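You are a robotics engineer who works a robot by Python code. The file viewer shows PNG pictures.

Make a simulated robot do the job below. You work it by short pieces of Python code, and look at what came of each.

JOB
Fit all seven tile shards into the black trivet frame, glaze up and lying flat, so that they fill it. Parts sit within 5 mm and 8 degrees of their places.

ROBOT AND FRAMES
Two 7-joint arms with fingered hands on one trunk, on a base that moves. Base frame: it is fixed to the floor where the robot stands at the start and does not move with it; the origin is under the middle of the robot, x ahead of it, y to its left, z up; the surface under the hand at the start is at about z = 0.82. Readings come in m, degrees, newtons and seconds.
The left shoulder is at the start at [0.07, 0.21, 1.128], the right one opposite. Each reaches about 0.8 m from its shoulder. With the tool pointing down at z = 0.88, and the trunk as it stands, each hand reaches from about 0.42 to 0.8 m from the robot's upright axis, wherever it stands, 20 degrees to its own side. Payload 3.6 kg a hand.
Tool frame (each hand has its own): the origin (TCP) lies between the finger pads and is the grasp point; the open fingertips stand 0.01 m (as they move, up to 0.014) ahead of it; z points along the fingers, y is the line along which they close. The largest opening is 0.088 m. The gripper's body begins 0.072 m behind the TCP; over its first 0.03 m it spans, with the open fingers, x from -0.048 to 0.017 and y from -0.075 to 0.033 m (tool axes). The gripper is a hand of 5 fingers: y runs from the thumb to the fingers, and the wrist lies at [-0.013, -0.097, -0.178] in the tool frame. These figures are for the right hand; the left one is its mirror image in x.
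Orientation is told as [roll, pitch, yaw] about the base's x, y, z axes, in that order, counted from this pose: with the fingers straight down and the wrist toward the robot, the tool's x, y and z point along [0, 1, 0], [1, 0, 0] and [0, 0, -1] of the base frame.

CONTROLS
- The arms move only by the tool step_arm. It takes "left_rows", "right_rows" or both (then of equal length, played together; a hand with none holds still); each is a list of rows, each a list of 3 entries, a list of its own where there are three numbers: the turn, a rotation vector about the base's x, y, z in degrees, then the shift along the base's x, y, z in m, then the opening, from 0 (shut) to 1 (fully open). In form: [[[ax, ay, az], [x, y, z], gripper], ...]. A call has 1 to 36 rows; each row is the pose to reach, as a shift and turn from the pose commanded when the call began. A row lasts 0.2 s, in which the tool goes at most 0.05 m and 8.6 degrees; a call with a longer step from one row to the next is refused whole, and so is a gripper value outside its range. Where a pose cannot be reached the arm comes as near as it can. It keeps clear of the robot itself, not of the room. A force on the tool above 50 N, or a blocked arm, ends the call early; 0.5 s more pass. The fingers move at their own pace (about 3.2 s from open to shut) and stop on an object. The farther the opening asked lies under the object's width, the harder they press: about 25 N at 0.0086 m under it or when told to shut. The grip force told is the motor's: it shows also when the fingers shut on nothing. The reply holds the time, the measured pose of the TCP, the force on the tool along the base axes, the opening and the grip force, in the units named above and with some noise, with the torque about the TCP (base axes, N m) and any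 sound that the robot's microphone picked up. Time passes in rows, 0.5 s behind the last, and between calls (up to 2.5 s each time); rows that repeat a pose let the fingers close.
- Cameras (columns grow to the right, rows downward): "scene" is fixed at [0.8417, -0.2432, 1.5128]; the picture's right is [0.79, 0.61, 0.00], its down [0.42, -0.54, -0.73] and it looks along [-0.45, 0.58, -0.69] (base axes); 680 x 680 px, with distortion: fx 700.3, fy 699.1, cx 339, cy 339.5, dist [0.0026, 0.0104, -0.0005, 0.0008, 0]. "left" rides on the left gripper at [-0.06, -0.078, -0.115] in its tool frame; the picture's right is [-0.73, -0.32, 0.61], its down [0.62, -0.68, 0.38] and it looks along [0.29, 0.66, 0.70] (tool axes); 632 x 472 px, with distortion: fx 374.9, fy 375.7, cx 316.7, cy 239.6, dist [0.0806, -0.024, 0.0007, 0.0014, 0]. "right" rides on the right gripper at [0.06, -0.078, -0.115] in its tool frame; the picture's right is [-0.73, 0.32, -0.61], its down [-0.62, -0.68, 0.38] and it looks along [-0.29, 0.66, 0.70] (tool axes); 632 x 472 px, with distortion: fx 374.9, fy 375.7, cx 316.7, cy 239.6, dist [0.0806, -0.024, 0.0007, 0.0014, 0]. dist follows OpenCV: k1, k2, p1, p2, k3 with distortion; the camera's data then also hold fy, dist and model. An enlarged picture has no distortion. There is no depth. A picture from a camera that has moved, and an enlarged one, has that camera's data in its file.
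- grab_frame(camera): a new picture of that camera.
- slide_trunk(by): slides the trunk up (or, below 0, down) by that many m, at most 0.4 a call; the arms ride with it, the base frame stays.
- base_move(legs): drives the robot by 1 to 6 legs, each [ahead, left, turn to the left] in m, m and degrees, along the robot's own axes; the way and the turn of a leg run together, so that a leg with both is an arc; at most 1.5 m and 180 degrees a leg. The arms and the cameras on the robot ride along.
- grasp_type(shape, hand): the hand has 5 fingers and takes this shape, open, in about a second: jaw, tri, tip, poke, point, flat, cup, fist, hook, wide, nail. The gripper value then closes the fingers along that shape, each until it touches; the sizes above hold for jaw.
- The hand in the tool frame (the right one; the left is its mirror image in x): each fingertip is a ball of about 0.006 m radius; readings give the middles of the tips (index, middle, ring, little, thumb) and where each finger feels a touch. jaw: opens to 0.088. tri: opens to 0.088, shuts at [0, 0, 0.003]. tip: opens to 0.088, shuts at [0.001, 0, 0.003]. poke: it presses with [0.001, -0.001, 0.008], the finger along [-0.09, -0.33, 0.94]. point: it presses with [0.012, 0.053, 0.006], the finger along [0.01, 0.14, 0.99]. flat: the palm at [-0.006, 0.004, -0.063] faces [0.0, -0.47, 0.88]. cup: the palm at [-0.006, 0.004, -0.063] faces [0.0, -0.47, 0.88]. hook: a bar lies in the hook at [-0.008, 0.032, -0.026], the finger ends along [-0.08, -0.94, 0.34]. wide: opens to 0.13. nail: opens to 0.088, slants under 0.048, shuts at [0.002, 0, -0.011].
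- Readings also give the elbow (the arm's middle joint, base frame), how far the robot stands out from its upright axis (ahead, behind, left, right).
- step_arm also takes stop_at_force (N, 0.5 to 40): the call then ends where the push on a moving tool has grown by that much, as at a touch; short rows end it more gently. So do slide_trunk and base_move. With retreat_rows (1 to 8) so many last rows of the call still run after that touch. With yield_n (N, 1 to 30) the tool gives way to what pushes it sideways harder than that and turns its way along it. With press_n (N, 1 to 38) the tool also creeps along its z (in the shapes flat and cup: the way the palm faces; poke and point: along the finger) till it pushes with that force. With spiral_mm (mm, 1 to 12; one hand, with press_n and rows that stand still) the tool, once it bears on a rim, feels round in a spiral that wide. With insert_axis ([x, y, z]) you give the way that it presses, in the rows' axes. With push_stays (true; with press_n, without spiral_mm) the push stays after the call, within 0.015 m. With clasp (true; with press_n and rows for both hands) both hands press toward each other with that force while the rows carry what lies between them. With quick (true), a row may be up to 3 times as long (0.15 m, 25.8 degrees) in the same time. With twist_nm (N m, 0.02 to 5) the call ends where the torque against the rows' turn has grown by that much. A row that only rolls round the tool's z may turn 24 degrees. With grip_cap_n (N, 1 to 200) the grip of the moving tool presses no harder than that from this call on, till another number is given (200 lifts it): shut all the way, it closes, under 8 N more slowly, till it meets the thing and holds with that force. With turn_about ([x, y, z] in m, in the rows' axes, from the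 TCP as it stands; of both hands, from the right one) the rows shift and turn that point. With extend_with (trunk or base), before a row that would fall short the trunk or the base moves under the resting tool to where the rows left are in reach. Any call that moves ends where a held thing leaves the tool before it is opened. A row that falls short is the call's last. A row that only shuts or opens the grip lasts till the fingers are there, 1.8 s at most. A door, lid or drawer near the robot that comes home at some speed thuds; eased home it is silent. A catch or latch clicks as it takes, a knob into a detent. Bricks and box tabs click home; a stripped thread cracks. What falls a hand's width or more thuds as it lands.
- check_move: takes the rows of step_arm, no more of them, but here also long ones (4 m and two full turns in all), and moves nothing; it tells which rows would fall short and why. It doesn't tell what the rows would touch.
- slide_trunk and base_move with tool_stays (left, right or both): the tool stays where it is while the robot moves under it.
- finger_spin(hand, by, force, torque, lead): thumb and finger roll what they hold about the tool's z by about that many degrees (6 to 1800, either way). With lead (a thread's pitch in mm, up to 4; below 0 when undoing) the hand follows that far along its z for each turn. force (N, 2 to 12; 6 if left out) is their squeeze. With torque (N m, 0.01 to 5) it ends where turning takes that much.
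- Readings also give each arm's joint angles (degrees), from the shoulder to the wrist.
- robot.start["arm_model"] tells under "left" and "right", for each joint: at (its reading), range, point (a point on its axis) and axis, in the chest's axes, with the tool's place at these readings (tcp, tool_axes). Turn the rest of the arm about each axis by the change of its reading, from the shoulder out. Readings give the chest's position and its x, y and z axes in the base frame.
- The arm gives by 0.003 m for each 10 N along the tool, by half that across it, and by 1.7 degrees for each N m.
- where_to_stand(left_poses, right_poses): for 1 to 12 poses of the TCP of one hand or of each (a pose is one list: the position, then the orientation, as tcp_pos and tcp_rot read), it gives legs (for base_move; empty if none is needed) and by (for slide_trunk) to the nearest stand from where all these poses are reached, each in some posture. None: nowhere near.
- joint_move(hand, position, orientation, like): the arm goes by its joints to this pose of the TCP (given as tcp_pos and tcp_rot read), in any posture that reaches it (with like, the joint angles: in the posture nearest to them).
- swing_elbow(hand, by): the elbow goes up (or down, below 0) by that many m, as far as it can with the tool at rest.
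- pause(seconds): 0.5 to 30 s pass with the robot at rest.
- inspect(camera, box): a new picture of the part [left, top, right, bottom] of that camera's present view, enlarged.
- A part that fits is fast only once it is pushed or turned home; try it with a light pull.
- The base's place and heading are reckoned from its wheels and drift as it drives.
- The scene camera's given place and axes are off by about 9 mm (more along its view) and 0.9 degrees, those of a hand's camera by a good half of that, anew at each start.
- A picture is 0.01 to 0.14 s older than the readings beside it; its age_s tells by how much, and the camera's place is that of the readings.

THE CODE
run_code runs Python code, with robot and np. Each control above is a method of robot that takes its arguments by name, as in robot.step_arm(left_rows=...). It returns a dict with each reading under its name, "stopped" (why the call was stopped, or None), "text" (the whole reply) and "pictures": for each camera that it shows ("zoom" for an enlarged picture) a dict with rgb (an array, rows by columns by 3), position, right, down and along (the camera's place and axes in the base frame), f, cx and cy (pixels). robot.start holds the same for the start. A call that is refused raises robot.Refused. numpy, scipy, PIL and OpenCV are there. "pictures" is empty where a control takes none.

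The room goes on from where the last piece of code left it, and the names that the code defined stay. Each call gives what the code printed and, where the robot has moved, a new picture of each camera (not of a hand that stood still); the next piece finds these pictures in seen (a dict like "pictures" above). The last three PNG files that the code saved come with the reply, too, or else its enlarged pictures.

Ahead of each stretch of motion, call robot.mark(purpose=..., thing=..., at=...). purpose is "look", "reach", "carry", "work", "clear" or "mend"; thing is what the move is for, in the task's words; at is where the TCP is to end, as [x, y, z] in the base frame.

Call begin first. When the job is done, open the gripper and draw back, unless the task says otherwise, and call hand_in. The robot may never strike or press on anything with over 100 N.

Request:
begin()

```text
The code runs in /workdir/runs/start0.
time: 0.0
left_tcp_pos: [0.4069, 0.4215, 1.1006]
left_tcp_rot: [-0.1, 0.1, 0.0]
left_contact_force: [1.6, 0.0, -0.3]
left_wrist_torque: [0.0, -0.01, -0.02]
left_grip_width: 0.0878
left_grip_force: 0.0
left_shape: jaw
left_fingertips: [[-0.005, 0.0483, 0.0027], [0.0084, 0.0497, 0.0032], [0.0227, 0.0498, 0.0006], [0.0354, 0.0483, -0.0155], [-0.0002, -0.0501, 0.0006]]
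left_joint angles: [36.0, 114.3, -20.7, 118.0, 103.5, -60.5, 20.1]
left_elbow: [0.0222, 0.494, 1.2372]
right_tcp_pos: [0.4531, -0.0029, 1.0645]
right_tcp_rot: [0.0, 0.0, -0.2]
right_contact_force: [-0.3, -0.1, -0.8]
right_wrist_torque: [-0.01, 0.0, -0.01]
right_grip_width: 0.0877
right_grip_force: 0.1
right_shape: jaw
right_fingertips: [[0.005, 0.0482, 0.0012], [-0.009, 0.0509, 0.0029], [-0.0228, 0.0504, -0.0005], [-0.0361, 0.0484, -0.0158], [-0.0004, -0.0499, 0.0011]]
right_joint angles: [122.7, 23.4, -100.7, 117.1, 80.6, -80.8, 95.0]
right_elbow: [0.3197, -0.3085, 1.2803]
trunk travel left (down, up): [-0.663, 0.277]
robot x, y, heading: [-0.0001, 0.0018, 0.3]
stands out: [0.517, 0.267, 0.567, 0.365]
chest position: [0.0019, 0.0011, 1.1275]
chest axes: [[1.0, 0.0, -0.0019], [0.0, 1.0, -0.0014], [0.0019, 0.0014, 1.0]]
at 0 s; pictures: scene, right, left
```

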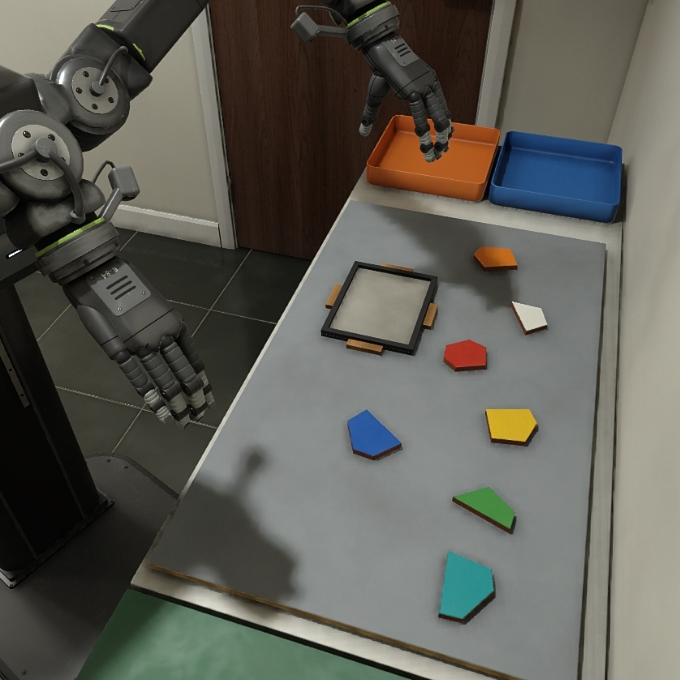

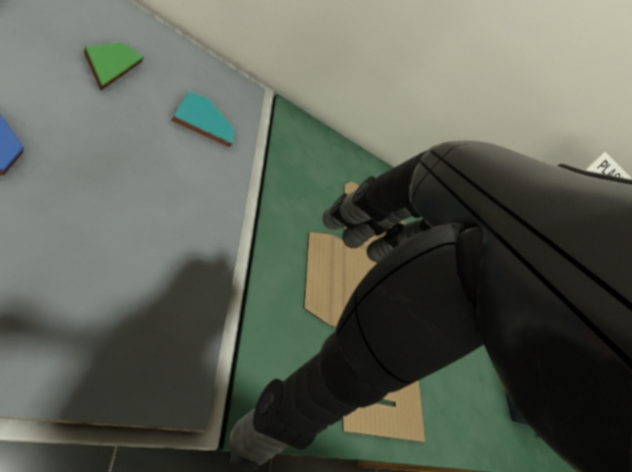

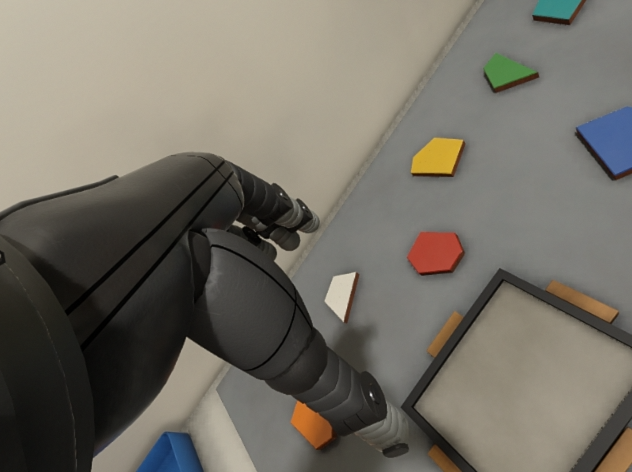

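```python
import json, cv2, pickle
from PIL import Image
print(robot.start.keys())
for k,p in robot.start['pictures'].items():
    print(k, {a:(b if a!='rgb' else b.shape) for a,b in p.items()})
print(json.dumps(robot.start['arm_model']))
r=robot.inspect(camera='scene', box=[310,240,450,380])
z=r['pictures']['zoom']; print({a:(b if a!='rgb' else b.shape) for a,b in z.items()}); print(r['text'])
```

```text
dict_keys(['stopped', 'text', 'time', 'left_tcp_pos', 'left_tcp_rot', 'left_contact_force', 'left_wrist_torque', 'left_grip_width', 'left_grip_force', 'left_shape', 'left_fingertips', 'left_joint angles', 'left_elbow', 'right_tcp_pos', 'right_tcp_rot', 'right_contact_force', 'right_wrist_torque', 'right_grip_width', 'right_grip_force', 'right_shape', 'right_fingertips', 'right_joint angles', 'right_elbow', 'trunk travel left (down, up)', 'robot x, y, heading', 'stands out', 'chest position', 'chest axes', 'pictures', 'arm_model'])
scene {'position': array([ 0.8417, -0.2432,  1.5128]), 'right': array([0.7907, 0.6122, 0.    ]), 'down': array([ 0.4195, -0.5418, -0.7283]), 'along': array([-0.4459,  0.5759, -0.6852]), 'f': 700.3, 'cx': 339.0, 'cy': 339.5, 'fy': 699.1, 'dist': array([ 0.0026,  0.0104, -0.0005,  0.0008,  0.    ]), 'model': 'radial', 'age_s': 0.036, 'rgb': (680, 680, 3)}
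right {'position': array([0.3759, 0.0554, 1.1791]), 'right': array([ 0.3214, -0.727 ,  0.6069]), 'down': array([-0.6827, -0.622 , -0.3835]), 'along': array([ 0.6562, -0.291 , -0.6962]), 'f': 374.9, 'cx': 316.7, 'cy': 239.6, 'fy': 375.7, 'dist': array([ 0.0806, -0.024 ,  0.0007,  0.0014,  0.    ]), 'model': 'radial', 'age_s': 0.041, 'rgb': (472, 632, 3)}
left {'position': array([0.3267, 0.3617, 1.215 ]), 'right': array([-0.321, -0.727, -0.607]), 'down': array([-0.6815,  0.6224, -0.3849]), 'along': array([ 0.6576,  0.2901, -0.6953]), 'f': 374.9, 'cx': 316.7, 'cy': 239.6, 'fy': 375.7, 'dist': array([ 0.0806, -0.024 ,  0.0007,  0.0014,  0.    ]), 'model': 'radial', 'age_s': 0.043, 'rgb': (472, 632, 3)}
{"left": {"at": [36.02, 114.28, -20.69, 117.99, 103.53, -60.52, 20.13], "range": [[-66.0, 170.0], [-23.0, 147.0], [-147.0, 147.0], [2.0, 144.0], [-164.0, 164.0], [-81.0, 81.0], [-172.0, 172.0]], "point": [[0.0678, 0.1408, 0.0005], [0.0678, 0.2088, 0.0006], [0.0455, 0.2926, 0.0312], [0.021, 0.4925, 0.1113], [0.1161, 0.49, 0.1333], [0.304, 0.4306, 0.1533], [0.3372, 0.4307, 0.1095]], "axis": [[0.0, -1.0, -0.0014], [0.8077, -0.0008, 0.5896], [0.2424, -0.9111, -0.3333], [0.2174, 0.3858, -0.8966], [-0.9487, 0.2997, -0.1011], [-0.2742, -0.9386, -0.2095], [-0.6041, -0.0014, 0.7969]], "slides": [false, false, false, false, false, false, false], "tcp": [0.4013, 0.4183, -0.0243], "tool_axes": [[0.0, 1.0, 0.0017], [1.0, 0.0, 0.0028], [0.0028, 0.0017, -1.0]]}, "right": {"at": [122.69, 23.41, -100.71, 117.11, 80.63, -80.85, 94.97], "range": [[-66.0, 170.0], [-23.0, 147.0], [-147.0, 147.0], [2.0, 144.0], [-164.0, 164.0], [-81.0, 81.0], [-172.0, 172.0]], "point": [[0.0678, -0.1439, 0.0001], [0.0678, -0.2118, 0.0], [0.1388, -0.2484, 0.0457], [0.317, -0.3076, 0.154], [0.3454, -0.2143, 0.1512],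 [0.3514, -0.0195, 0.1163], [0.3847, -0.0194, 0.0725]], "axis": [[0.0, -1.0, -0.0014], [0.5417, 0.0011, -0.8406], [0.7714, -0.3979, 0.4966], [-0.4702, 0.1694, 0.8662], [0.0302, 0.9839, -0.176], [0.7937, 0.0835, 0.6025], [0.6046, 0.0006, -0.7965]], "slides": [false, false, false, false, false, false, false], "tcp": [0.4489, -0.0066, -0.0611], "tool_axes": [[0.0022, 1.0, 0.0025], [1.0, -0.0022, 0.0035], [0.0035, 0.0025, -1.0]]}}
{'position': array([ 0.8417, -0.2432,  1.5128]), 'right': array([0.7907, 0.6122, 0.    ]), 'down': array([ 0.4195, -0.5418, -0.7283]), 'along': array([-0.4459,  0.5759, -0.6852]), 'f': 3395.8, 'cx': 141.3, 'cy': 483.3, 'age_s': 0.036, 'rgb': (680, 680, 3)}
4.85 times; it has an f, cx and cy of its own
at 0 s; pictures: 002_zoom.png
```

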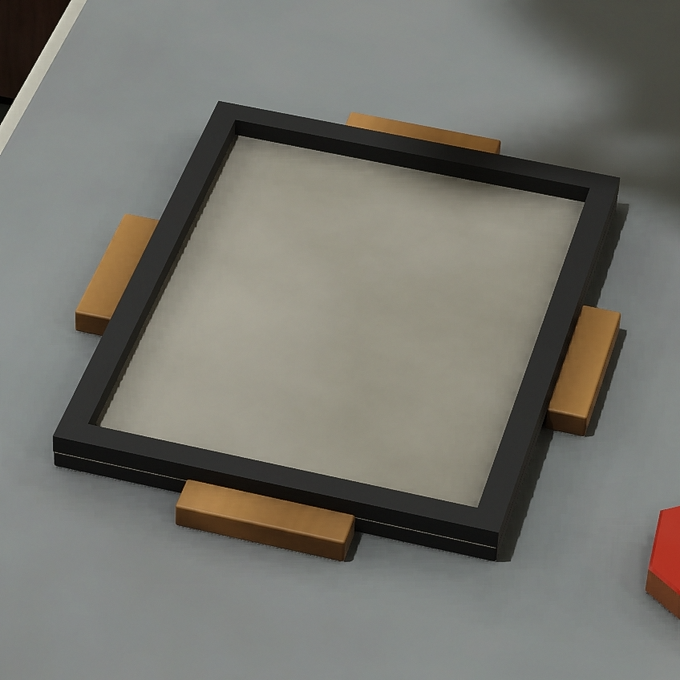

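```python
Z={'frame':z}
cent={'orange':(495,258),'white':(530,317),'red':(466,355),'yellow':(511,426),'blue':(374,435),'green':(485,509),'teal':(467,587)}
for k,(u,v) in cent.items():
    r=robot.inspect(camera='scene', box=[u-56,v-56,u+56,v+56])
    Z[k]=r['pictures']['zoom']
def mont(ims,n):
    h=max(i.shape[0] for i in ims); w=max(i.shape[1] for i in ims)
    R=(len(ims)+n-1)//n
    o=np.zeros((h*R,w*n,3),np.uint8)
    for j,i in enumerate(ims):
        o[(j//n)*h:(j//n)*h+i.shape[0],(j%n)*w:(j%n)*w+i.shape[1]]=i
    return o
ks=list(cent)
Image.fromarray(mont([Z[k]['rgb'] for k in ks[:4]],2)).save('a.png')
Image.fromarray(mont([Z[k]['rgb'] for k in ks[4:]],2)).save('b.png')
```

```text
at 0 s; pictures: a.png, b.png
```

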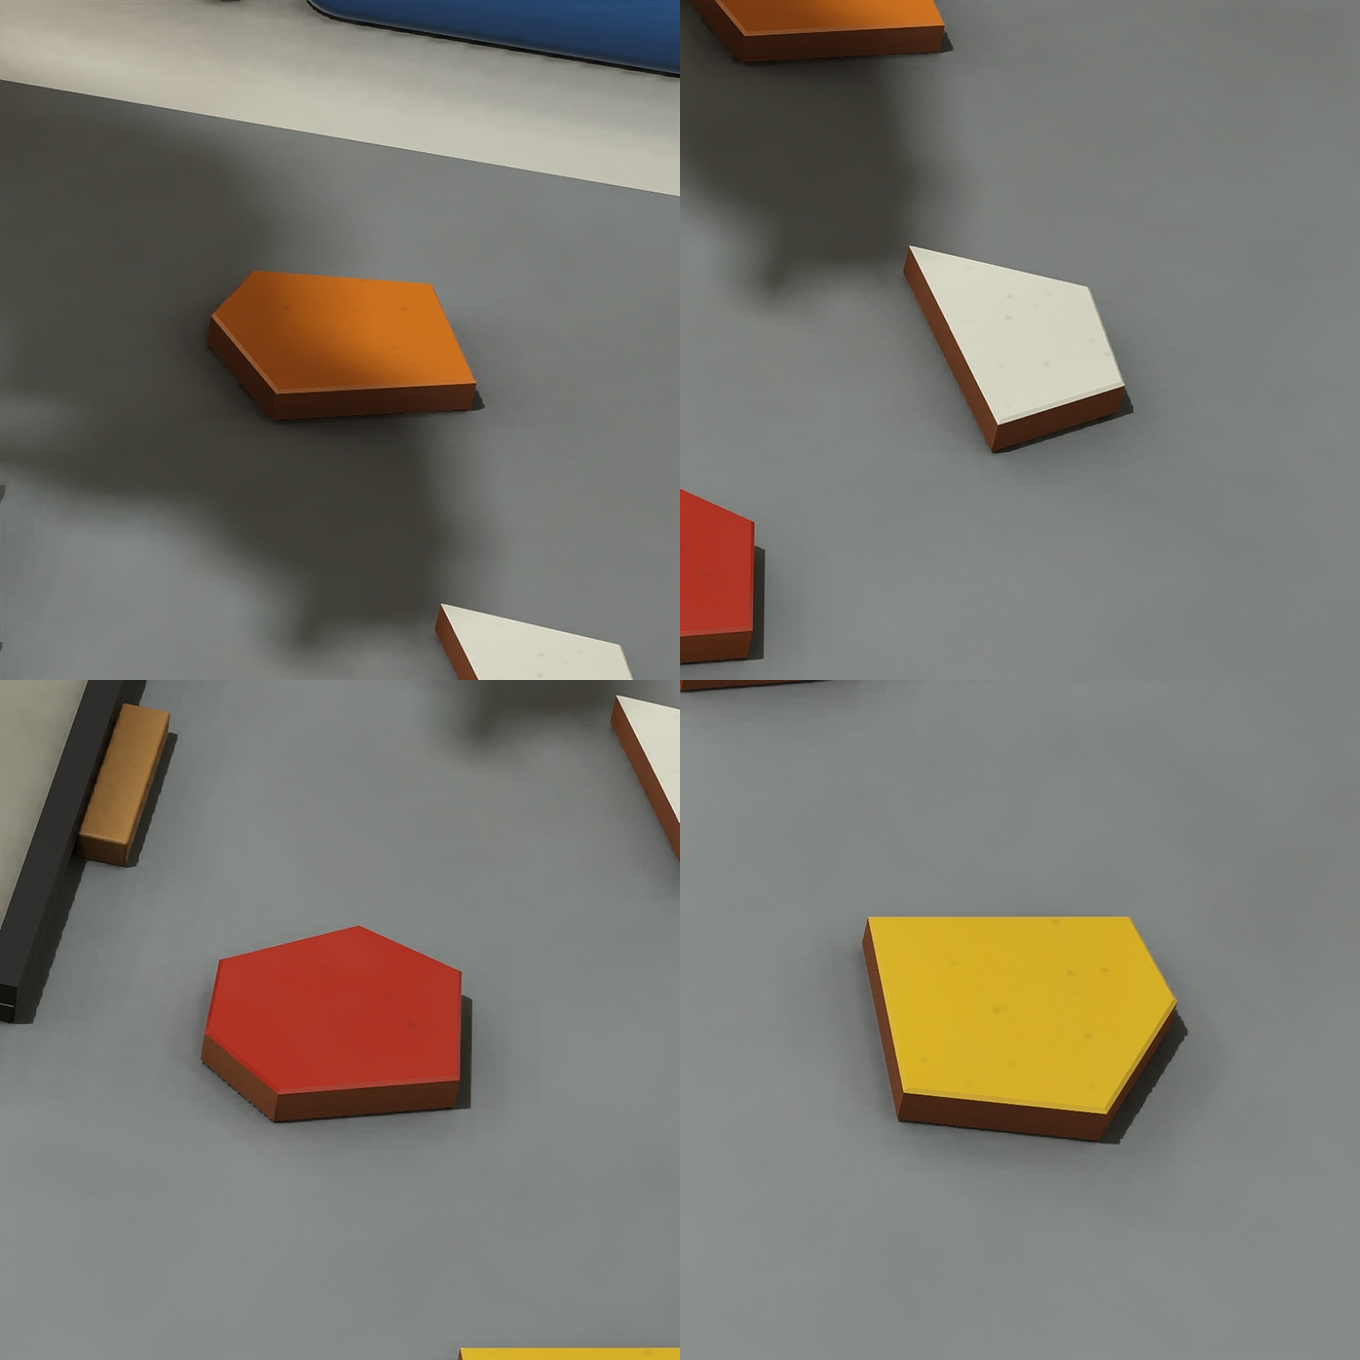

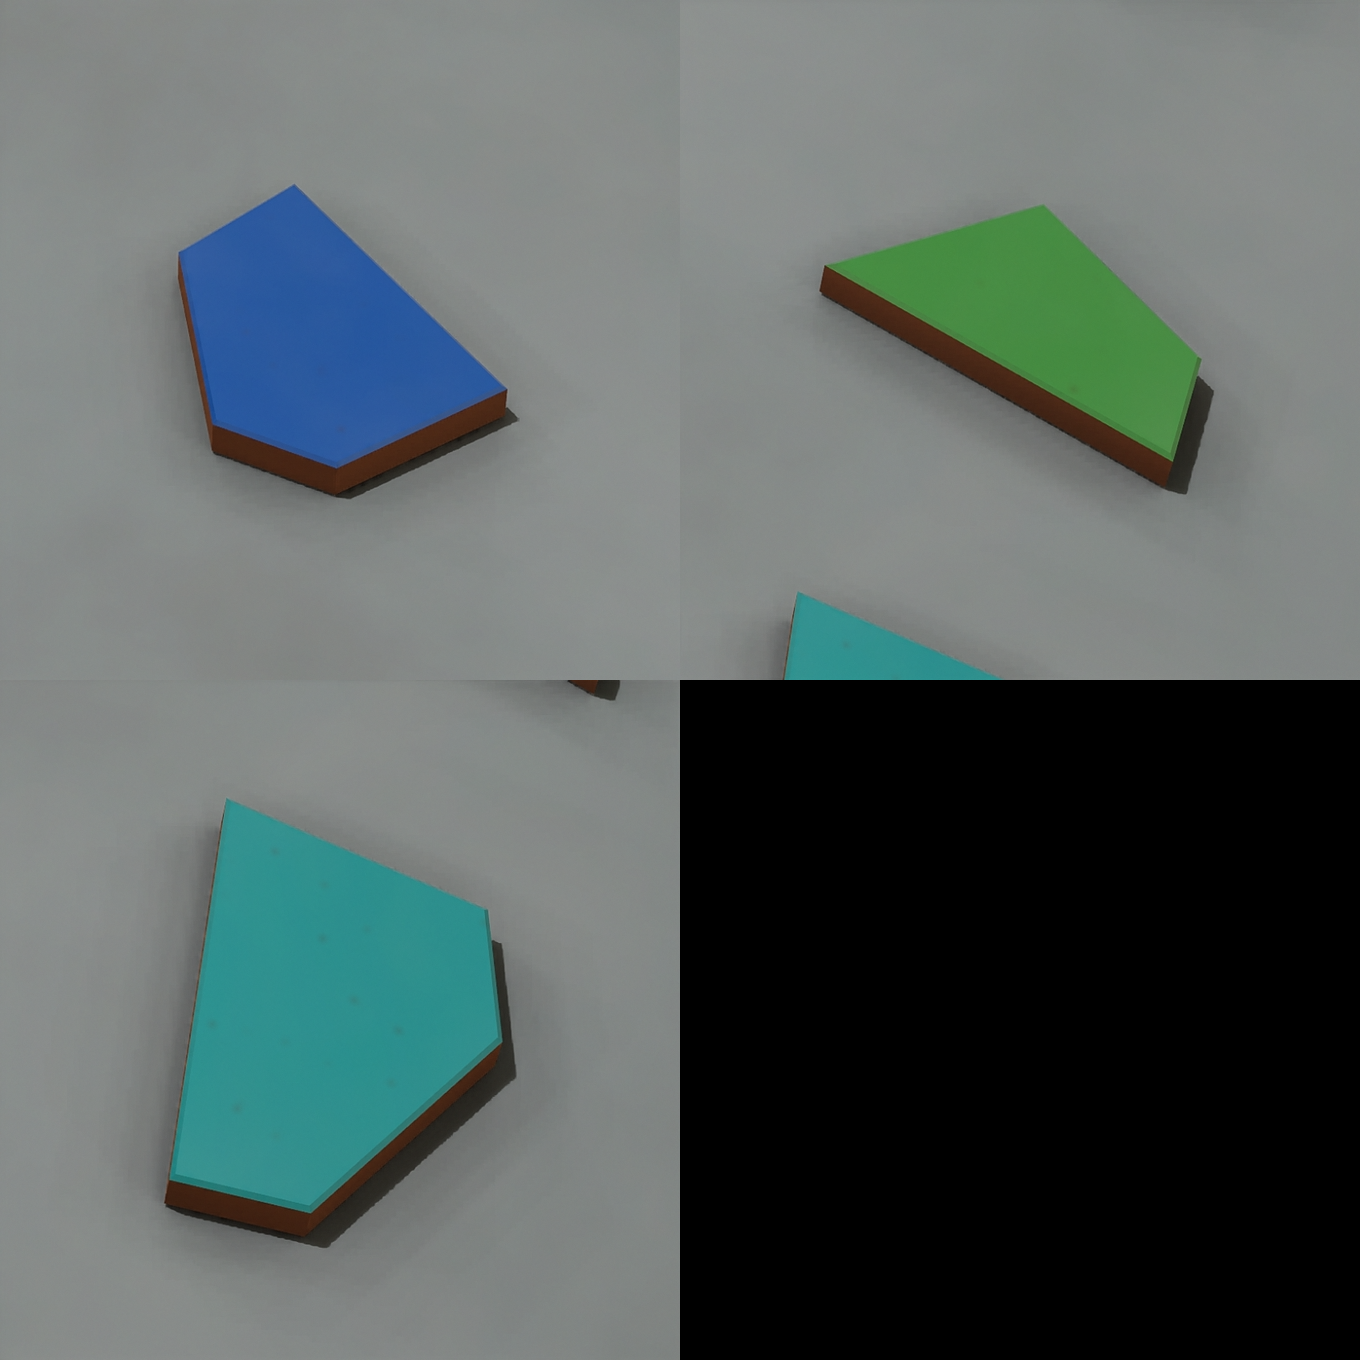

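```python
PX={'orange':[(254,271),(433,285),(476,383),(276,394),(211,317)],
'white':[(909-680,246),(1089-680,287),(1125-680,386),(998-680,425)],
'red':[(359,926-680),(462,972-680),(460,1080-680),(277,1094-680),(205,1034-680),(219,961-680)],
'yellow':[(868-680,917-680),(1130-680,917-680),(1177-680,1002-680),(1107-680,1114-680),(903-680,1092-680)],
'blue':[(294,184),(507,390),(338,468),(213,425),(179,252)],
'green':[(825-680,265),(1044-680,205),(1201-680,358),(1172-680,461)],
'teal':[(226,799-680),(488,910-680),(502,1043-680),(311,1213-680),(170,1180-680)]}
def ray(p,uv):
    uv=np.asarray(uv,float).reshape(-1,2)
    if 'dist' in p:
        K=np.array([[p['f'],0,p['cx']],[0,p.get('fy',p['f']),p['cy']],[0,0,1]])
        n=cv2.undistortPoints(uv.reshape(-1,1,2),K,np.array(p['dist'])).reshape(-1,2)
    else:
        n=(uv-[p['cx'],p['cy']])/p['f']
    return n[:,:1]*p['right']+n[:,1:]*p['down']+p['along']
def onz(p,uv,z):
    d=ray(p,uv); t=(z-p['position'][2])/d[:,2]
    return p['position']+d*t[:,None]
def proj(p,X):
    X=np.asarray(X,float).reshape(-1,3)-p['position']
    c=np.stack([X@p['right'],X@p['down'],X@p['along']],1)
    if 'dist' in p:
        K=np.array([[p['f'],0,p['cx']],[0,p.get('fy',p['f']),p['cy']],[0,0,1]])
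        return cv2.projectPoints(c,np.zeros(3),np.zeros(3),K,np.array(p['dist']))[0].reshape(-1,2)
    return c[:,:2]/c[:,2:]*p['f']+[p['cx'],p['cy']]
np.set_printoptions(precision=4,suppress=True,linewidth=150)
def desc(P):
    P=P[:,:2]; e=np.roll(P,-1,0)-P; L=np.linalg.norm(e,axis=1)
    a=np.degrees(np.arctan2(e[:,1],e[:,0])); ia=180-np.abs((a-np.roll(a,1)+180)%360-180)
    A=0.5*np.sum(P[:,0]*np.roll(P[:,1],-1)-P[:,1]*np.roll(P[:,0],-1))
    return 'c %s L %s ang %s A %.0f'%(P.mean(0),np.round(L*1000,1),np.round(ia,1),A*1e6)
for k in PX:
    print(k,desc(onz(Z[k],PX[k],0.83)))
fo=[(219,101),(620,178),(498,533),(53,436)]; fi=[(236,120),(590,188),(478,508),(88,424)]
print(desc(onz(Z['frame'],fo,0.835))); print(desc(onz(Z['frame'],fi,0.835))); print(onz(Z['frame'],fi,0.835))
ZL={};ZR={}
for k,(u,v,h) in {'white':(342,296,50),'red':(436,253,50),'yellow':(438,157,50),'green':(511,72,50),'blue':(580,145,50),'frame':(515,355,116),'orange':(315,420,50)}.items():
    ZL[k]=robot.inspect(camera='left',box=[u-h,v-h,u+h,v+h])['pictures']['zoom']
for k,(u,v,h) in {'green':(113,64,50),'teal':(204,118,50),'blue':(50,145,50)}.items():
    ZR[k]=robot.inspect(camera='right',box=[u-h,v-h,u+h,v+h])['pictures']['zoom']
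print([z['rgb'].shape for z in ZL.values()])
Image.fromarray(mont([z['rgb'] for z in ZL.values()],3)).save('a.png')
Image.fromarray(mont([z['rgb'] for z in ZR.values()],3)).save('b.png')
```

```text
orange c [0.4747 0.641 ] L [48.2 44.  53.9 36.2 25.7] ang [117.2 102.4  90.4 104.9 125.1] A -2890
white c [0.5909 0.5442] L [44.4 36.4 36.  66.6] ang [ 61.3 112.2 111.1  75.4] A -1908
red c [0.5528 0.4152] L [26.8 35.7 42.1 23.8 24.8 36.2] ang [125.3 116.1 105.4 120.3 130.  122.9] A -2545
yellow c [0.6667 0.3425] L [55.6 23.9 35.8 40.9 47.2] ang [ 90.1 102.5 133.  116.6  97.9] A -2739
blue c [0.5326 0.2155] L [69.1 40.1 27.  45.7 30.9] ang [ 89.7  82.2 127.3 121.5 119.2] A -2877
green c [0.7031 0.2183] L [45.7 41.5 23.6 71.9] ang [ 53.1 107.9 121.7  77.3] A -1731
teal c [0.7313 0.1152] L [48.2 24.5 46.8 23.3 71.9] ang [ 77.5 112.8 132.7 126.9  90.1] A -2828
c [0.4011 0.4305] L [134.9 172.3 134.9 172.2] ang [89.8 90.2 89.7 90.3] A -23232
c [0.4012 0.4306] L [118.5 155.9 118.8 155.8] ang [89.9 90.2 89.7 90.2] A -18488
[[0.3185 0.4833 0.835 ]
 [0.4298 0.524  0.835 ]
 [0.484  0.3778 0.835 ]
 [0.3724 0.3371 0.835 ]]
[(472, 632, 3), (472, 632, 3), (472, 632, 3), (472, 632, 3), (472, 632, 3), (472, 632, 3), (472, 632, 3)]
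at 0 s; pictures: a.png, b.png
```

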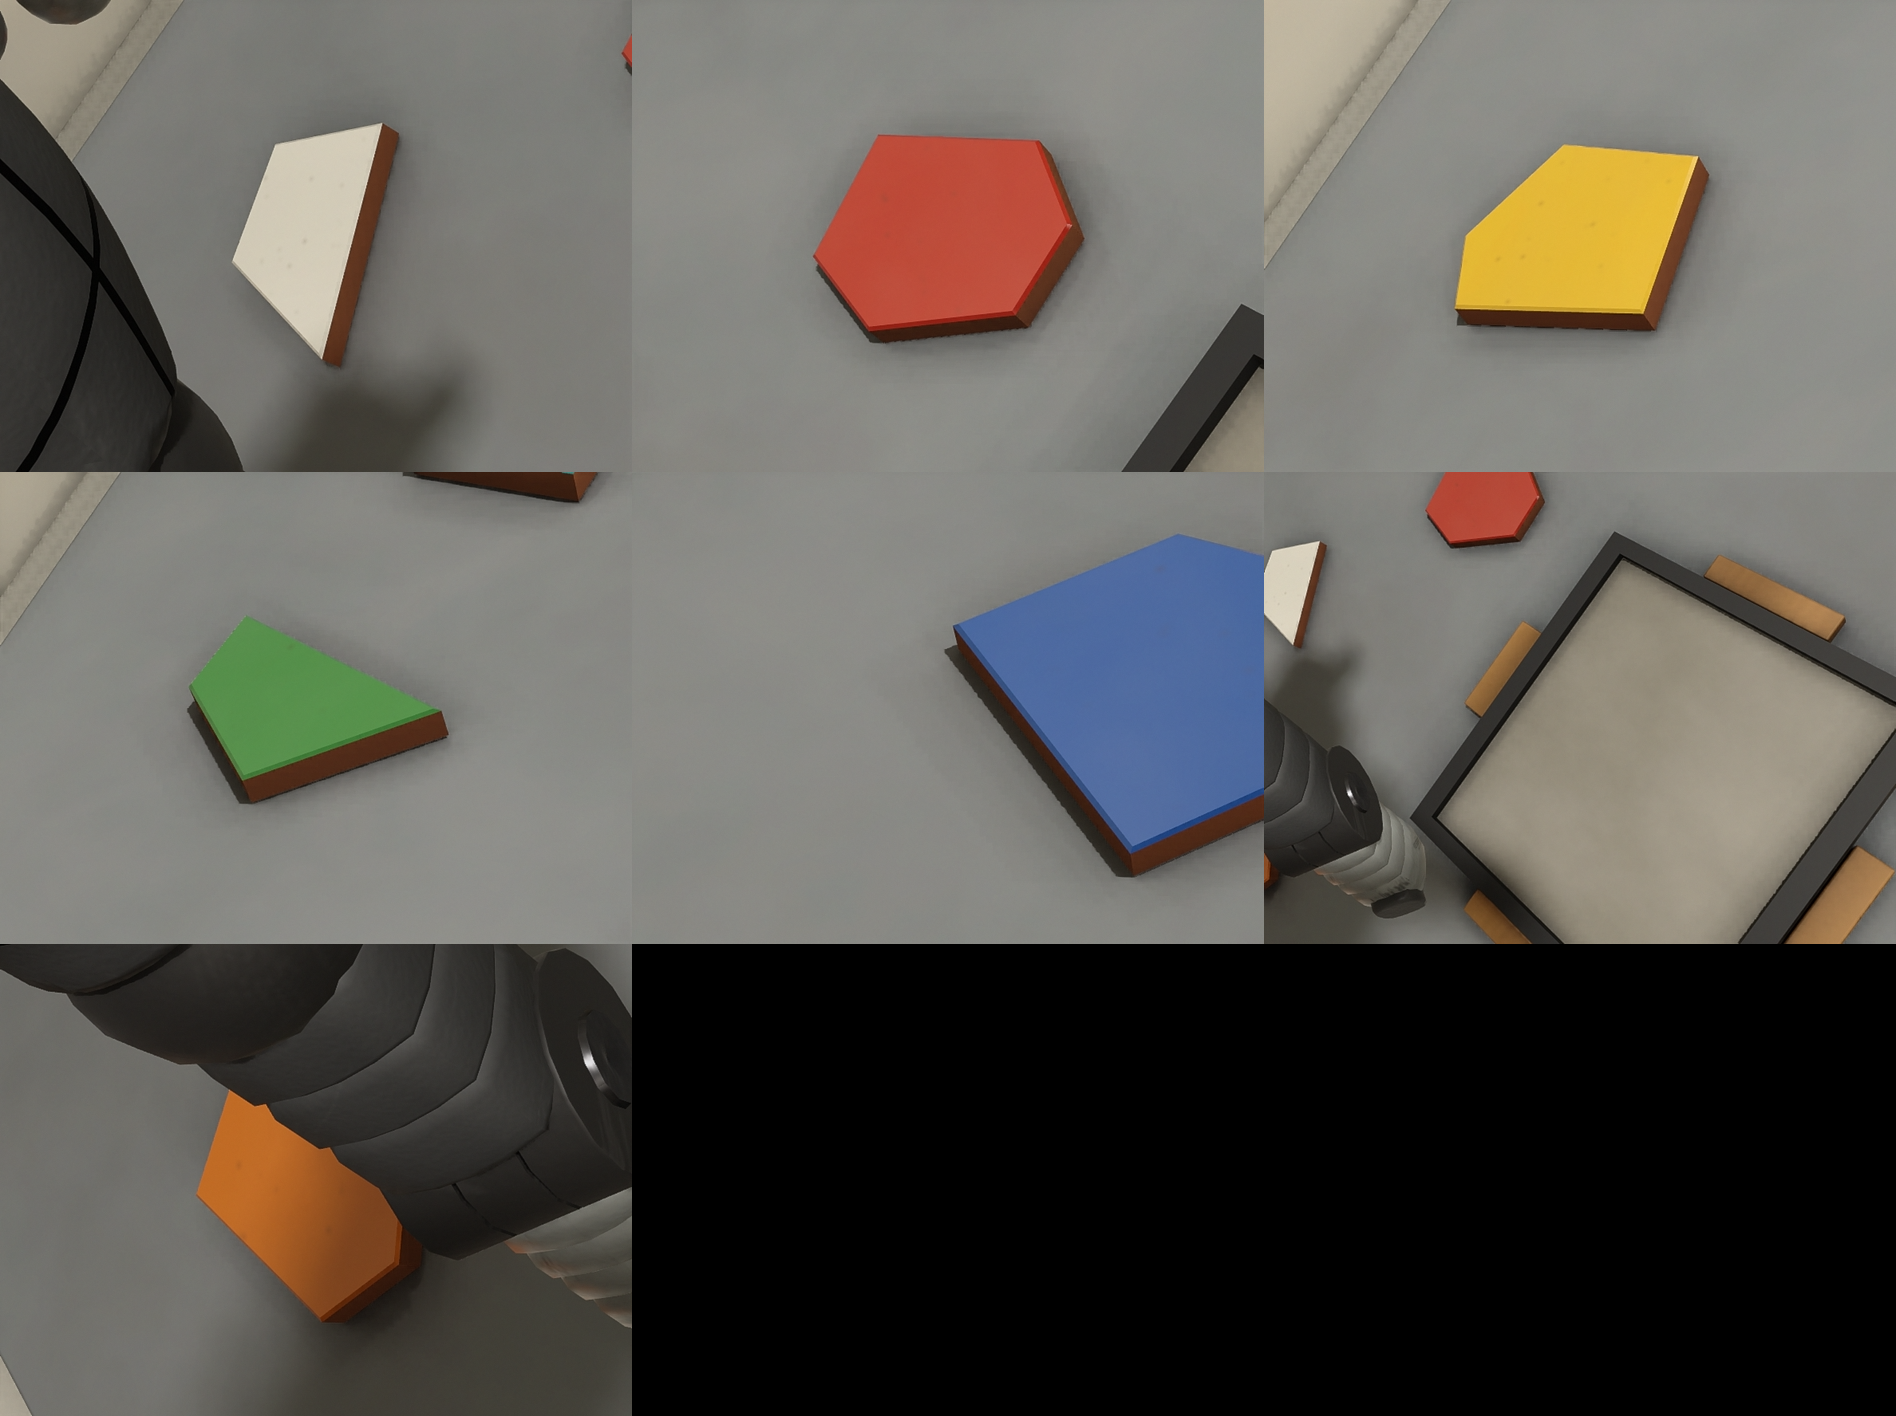

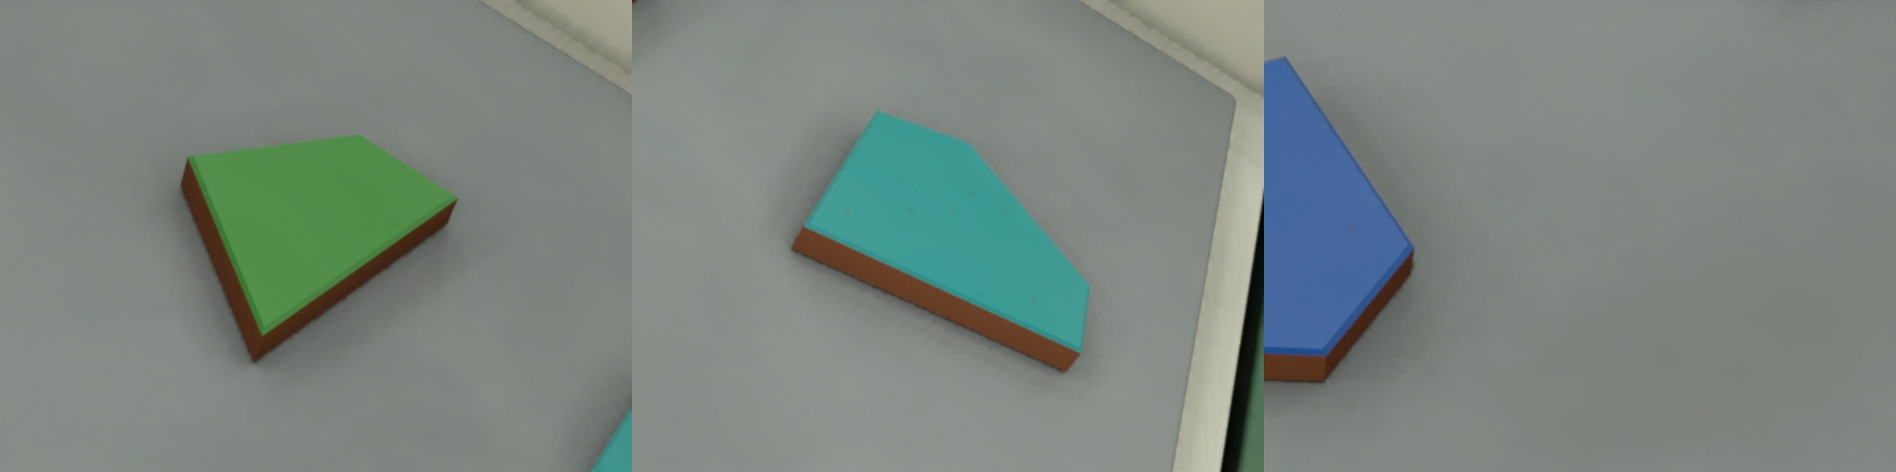

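```python
for i in range(5):
    r=robot.grab_frame(camera='left'); p=r['pictures']['left']
    print(p['position'],p['right'],p['along'])
print(r.keys()); print(r['text'])
for k in ZL: print(ZL[k]['position'],ZL[k]['along'],ZL[k]['f'],ZL[k]['cx'],ZL[k]['cy'])
S=robot.start['pictures']['scene']
print('mat',onz(S,[(352,201),(606,243),(578,678),(150,566)],0.82))
print('wall',onz(S,[(622,240),(608,670)],0.815))
print('tray',onz(S,[(368,183),(488,203),(618,222)],0.815))
print(robot.check_move(left_rows=[[[0,0,60],[0.1,0,-0.26],0.5]]))
import scipy; print(scipy.__version__)
try:
    import matplotlib; print('mpl')
except Exception as e: print(e)
try:
    import shapely; print('shapely')
except Exception as e: print(e)
```

```text
[0.3267 0.3617 1.215 ] [-0.321 -0.727 -0.607] [ 0.6576  0.2901 -0.6953]
[0.3267 0.3617 1.215 ] [-0.321 -0.727 -0.607] [ 0.6576  0.2901 -0.6953]
[0.3267 0.3617 1.215 ] [-0.321 -0.727 -0.607] [ 0.6576  0.2901 -0.6953]
[0.3267 0.3617 1.215 ] [-0.321 -0.727 -0.607] [ 0.6576  0.2901 -0.6953]
[0.3267 0.3617 1.215 ] [-0.321 -0.727 -0.607] [ 0.6576  0.2901 -0.6953]
dict_keys(['stopped', 'text', 'taken', 'pictures'])
taken
[0.3267 0.3617 1.215 ] [ 0.6576  0.2901 -0.6953] 1786.3 196.0 -30.3
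[0.3267 0.3617 1.215 ] [ 0.6576  0.2901 -0.6953] 1783.4 -243.8 173.1
[0.3267 0.3617 1.215 ] [ 0.6576  0.2901 -0.6953] 1793.5 -254.9 625.6
[0.3267 0.3617 1.215 ] [ 0.6576  0.2901 -0.6953] 1825.6 -598.1 1025.2
[0.3267 0.3617 1.215 ] [ 0.6576  0.2901 -0.6953] 1824.1 -892.7 680.6
[0.3267 0.3617 1.215 ] [ 0.6576  0.2901 -0.6953] 787.8 -26.6 1.4
[0.3267 0.3617 1.215 ] [ 0.6576  0.2901 -0.6953] 1860.5 324.5 -638.6
mat [[ 0.183   0.6462  0.82  ]
 [ 0.6015  0.8034  0.82  ]
 [ 0.859   0.1057  0.82  ]
 [ 0.448  -0.0665  0.82  ]]
wall [[0.6179 0.836  0.815 ]
 [0.8788 0.133  0.815 ]]
tray [[0.1642 0.7221 0.815 ]
 [0.3796 0.7996 0.815 ]
 [0.5915 0.8848 0.815 ]]
{'stopped': None, 'text': 'every row is in reach\nleft fingertips at the last pose, as now bent (base frame): [[0.533, 0.46, 0.839], [0.522, 0.468, 0.838], [0.509, 0.475, 0.841], [0.497, 0.48, 0.857], [0.479, 0.377, 0.84]]', 'every row is in reach': '', 'left fingertips at the last pose, as now bent (base frame)': [[0.533, 0.46, 0.839], [0.522, 0.468, 0.838], [0.509, 0.475, 0.841], [0.497, 0.48, 0.857], [0.479, 0.377, 0.84]], 'pictures': {}}
1.16.1
No module named 'matplotlib'
No module named 'shapely'
at 0 s; pictures: scene
```

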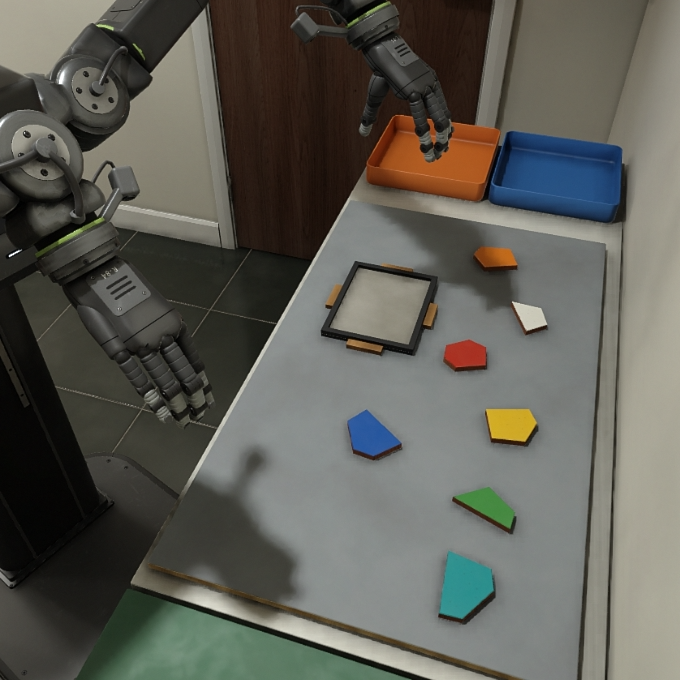

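```python
src=r'''
import numpy as np, cv2
from scipy.spatial.transform import Rotation as Rot
from scipy.optimize import least_squares
from scipy.ndimage import map_coordinates, gaussian_filter1d
from scipy.sparse import lil_matrix
def R2(a): return np.array([[np.cos(a),-np.sin(a)],[np.sin(a),np.cos(a)]])
def rv(v): return cv2.Rodrigues(np.asarray(v,float))[0]
def centroid(P):
    Q=np.roll(P,-1,0); c=P[:,0]*Q[:,1]-P[:,1]*Q[:,0]
    return ((P+Q)*c[:,None]).sum(0)/(3*c.sum())
def normals(P):  # clockwise polygon -> outward
    e=np.roll(P,-1,0)-P; e=e/np.linalg.norm(e,axis=1)[:,None]
    return np.stack([-e[:,1],e[:,0]],1)
def offset(P,d):
    n=normals(P); m=np.roll(n,1,0)
    return P+d*(n+m)/(1+(n*m).sum(1))[:,None]
def camR(p):
    R=np.stack([p['right'],p['down'],p['along']],1); u,s,vt=np.linalg.svd(R); return u@vt
def edge_pts(img,a,b,w=5,nch=4,trim=0.12,minlen=12,ming=4,sig=0.8):
    a=np.array(a,float);b=np.array(b,float);L=np.linalg.norm(b-a)
    if L<minlen: return []
    t=(b-a)/L;n=np.array([-t[1],t[0]]);out=[]
    offs=np.arange(-w-2,w+2.01,0.25)
    H,W=img.shape[:2]
    for c in range(nch):
        s0=trim+(1-2*trim)*c/nch;s1=trim+(1-2*trim)*(c+1)/nch
        s=np.linspace(s0,s1,max(4,int(L*(s1-s0))))*L
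        P=a+s[:,None,None]*t+offs[None,:,None]*n
        if P[...,0].min()<1 or P[...,1].min()<1 or P[...,0].max()>W-2 or P[...,1].max()>H-2: continue
        pr=np.stack([map_coordinates(img[...,ch],[P[...,1],P[...,0]],order=1,output=float) for ch in range(3)],-1).mean(0)
        g=np.linalg.norm(gaussian_filter1d(pr,sig*4,axis=0,order=1,mode='nearest'),axis=1)*4
        i=np.argmax(g[8:-8])+8
        if g[i]<ming or g[i-1]>g[i] or g[i+1]>g[i]: continue
        d=0.5*(g[i-1]-g[i+1])/(g[i-1]-2*g[i]+g[i+1]-1e-12)
        out.append((a+s.mean()*t+(offs[i]+d*0.25)*n,g[i],pr[max(i-10,0)],pr[min(i+10,len(pr)-1)]))
    return out
'''
open('lib.py','w').write(src); exec(src)
# first: corner based adjustment
CL={'white':[(323,359),(232,262),(275,145),(382,123)],
'red':[(868-632,332),(813-632,258),(879-632,135),(1039-632,141),(1072-632,225),(1015-632,315)],
'yellow':[(1645-1264,314),(1455-1264,309),(1465-1264,236),(1564-1264,145),(1699-1264,156)],
'green':[(442,711-472),(243,780-472),(189,686-472),(247,616-472)],
'blue':[(1131-632,853-472),(953-632,626-472),(1178-632,534-472)]}
CR={'green':[(262,335),(188,157),(359,135),(457,199)],'teal':[(803-632,226),(878-632,111),(969-632,143),(1090-632,286),(1081-632,351)]}
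FL={'o':{1:(1410-1264,818-472),2:(1615-1264,532-472)},'i':{1:(1432-1264,817-472),2:(1620-1264,554-472)}}
def corr(p,d):
    R=camR(p); R2_=R@rv(d[3:]); q=dict(p); q['position']=p['position']+R@d[:3]; q['right'],q['down'],q['along']=R2_.T; return q
def res(x):
    ds,dl,dr=x[:6],x[6:12],x[12:18]; zt,zf=x[18:20]; o=[]
    for C,ZZ,d in ((CL,ZL,dl),(CR,ZR,dr)):
        for k in C:
            A=onz(corr(Z[k],ds),PX[k],zt)[:len(C[k])]; B=onz(corr(ZZ[k],d),C[k],zt)
            o+=list(((A-B)[:,:2]/0.0003).ravel())
    for nm,px in (('o',fo),('i',fi)):
        A=onz(corr(Z['frame'],ds),px,zf)
        for j,uv in FL[nm].items(): o+=list((A[j]-onz(corr(ZL['frame'],dl),uv,zf)[0])[:2]/0.0005)
        o+=[(np.linalg.norm(A[0]-A[2])-np.linalg.norm(A[1]-A[3]))/0.0003]
    o+=list(ds[:3]/0.006)+list(ds[3:]/0.009)+list(dl[:3]/0.003)+list(dl[3:]/0.005)+list(dr[:3]/0.003)+list(dr[3:]/0.005)
    return np.array(o)
s=least_squares(res,np.r_[np.zeros(18),0.83,0.83]); x0=s.x
print(s.x,np.sqrt(np.diag(np.linalg.inv(s.jac.T@s.jac)))); print(np.round(s.fun,1))
im=Z['teal']['rgb'][440:580,150:350]; im2=ZL['blue']['rgb'][300:440,400:600]; im3=Z['frame']['rgb'][440:580,400:600]; im4=Z['frame']['rgb'][70:210,160:360]
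Image.fromarray(cv2.resize(mont([im,im2,im3,im4],2),None,fx=3,fy=3,interpolation=cv2.INTER_CUBIC)).save('a.png')
```

```text
[-0.0011  0.0001  0.0065 -0.0038 -0.0045 -0.0066 -0.0038 -0.0004 -0.0031  0.0051 -0.0004 -0.0024  0.0001  0.0018  0.004  -0.0009 -0.0037  0.0036
  0.8409  0.8436] [0.0029 0.0029 0.005  0.0012 0.0025 0.0024 0.0024 0.0025 0.0021 0.0024 0.002  0.0023 0.0022 0.0023 0.0021 0.0032 0.0033 0.0027 0.0036 0.0036]
[ 0.   0.9 -1.   0.8  0.3 -1.4 -0.8 -0.4  0.2 -1.1  1.2 -0.3  0.7  0.9 -0.8  0.   0.3 -0.5 -0.4 -1.   1.1  0.9  0.5  0.1 -0.9 -0.2  0.3 -0.2 -0.9
  0.7  0.3  0.1  0.3 -0.1 -0.7  0.5  1.  -0.6 -1.3  0.5 -0.1 -0.9  0.   0.4 -0.1 -0.7  0.9 -0.8 -0.9  1.   0.8  0.1  0.6 -0.6 -0.2  1.3 -0.2 -0.2
  0.2  0.5 -1.1 -0.7  0.   0.5  0.5 -0.   0.2  0.3  0.8  0.5  0.3 -0.4 -0.2  0.   1.1 -0.4 -0.5 -0.7 -1.3 -0.1 -1.   1.  -0.1 -0.5  0.   0.6  1.3
 -0.2 -0.7  0.7]
at 0 s; pictures: a.png
```

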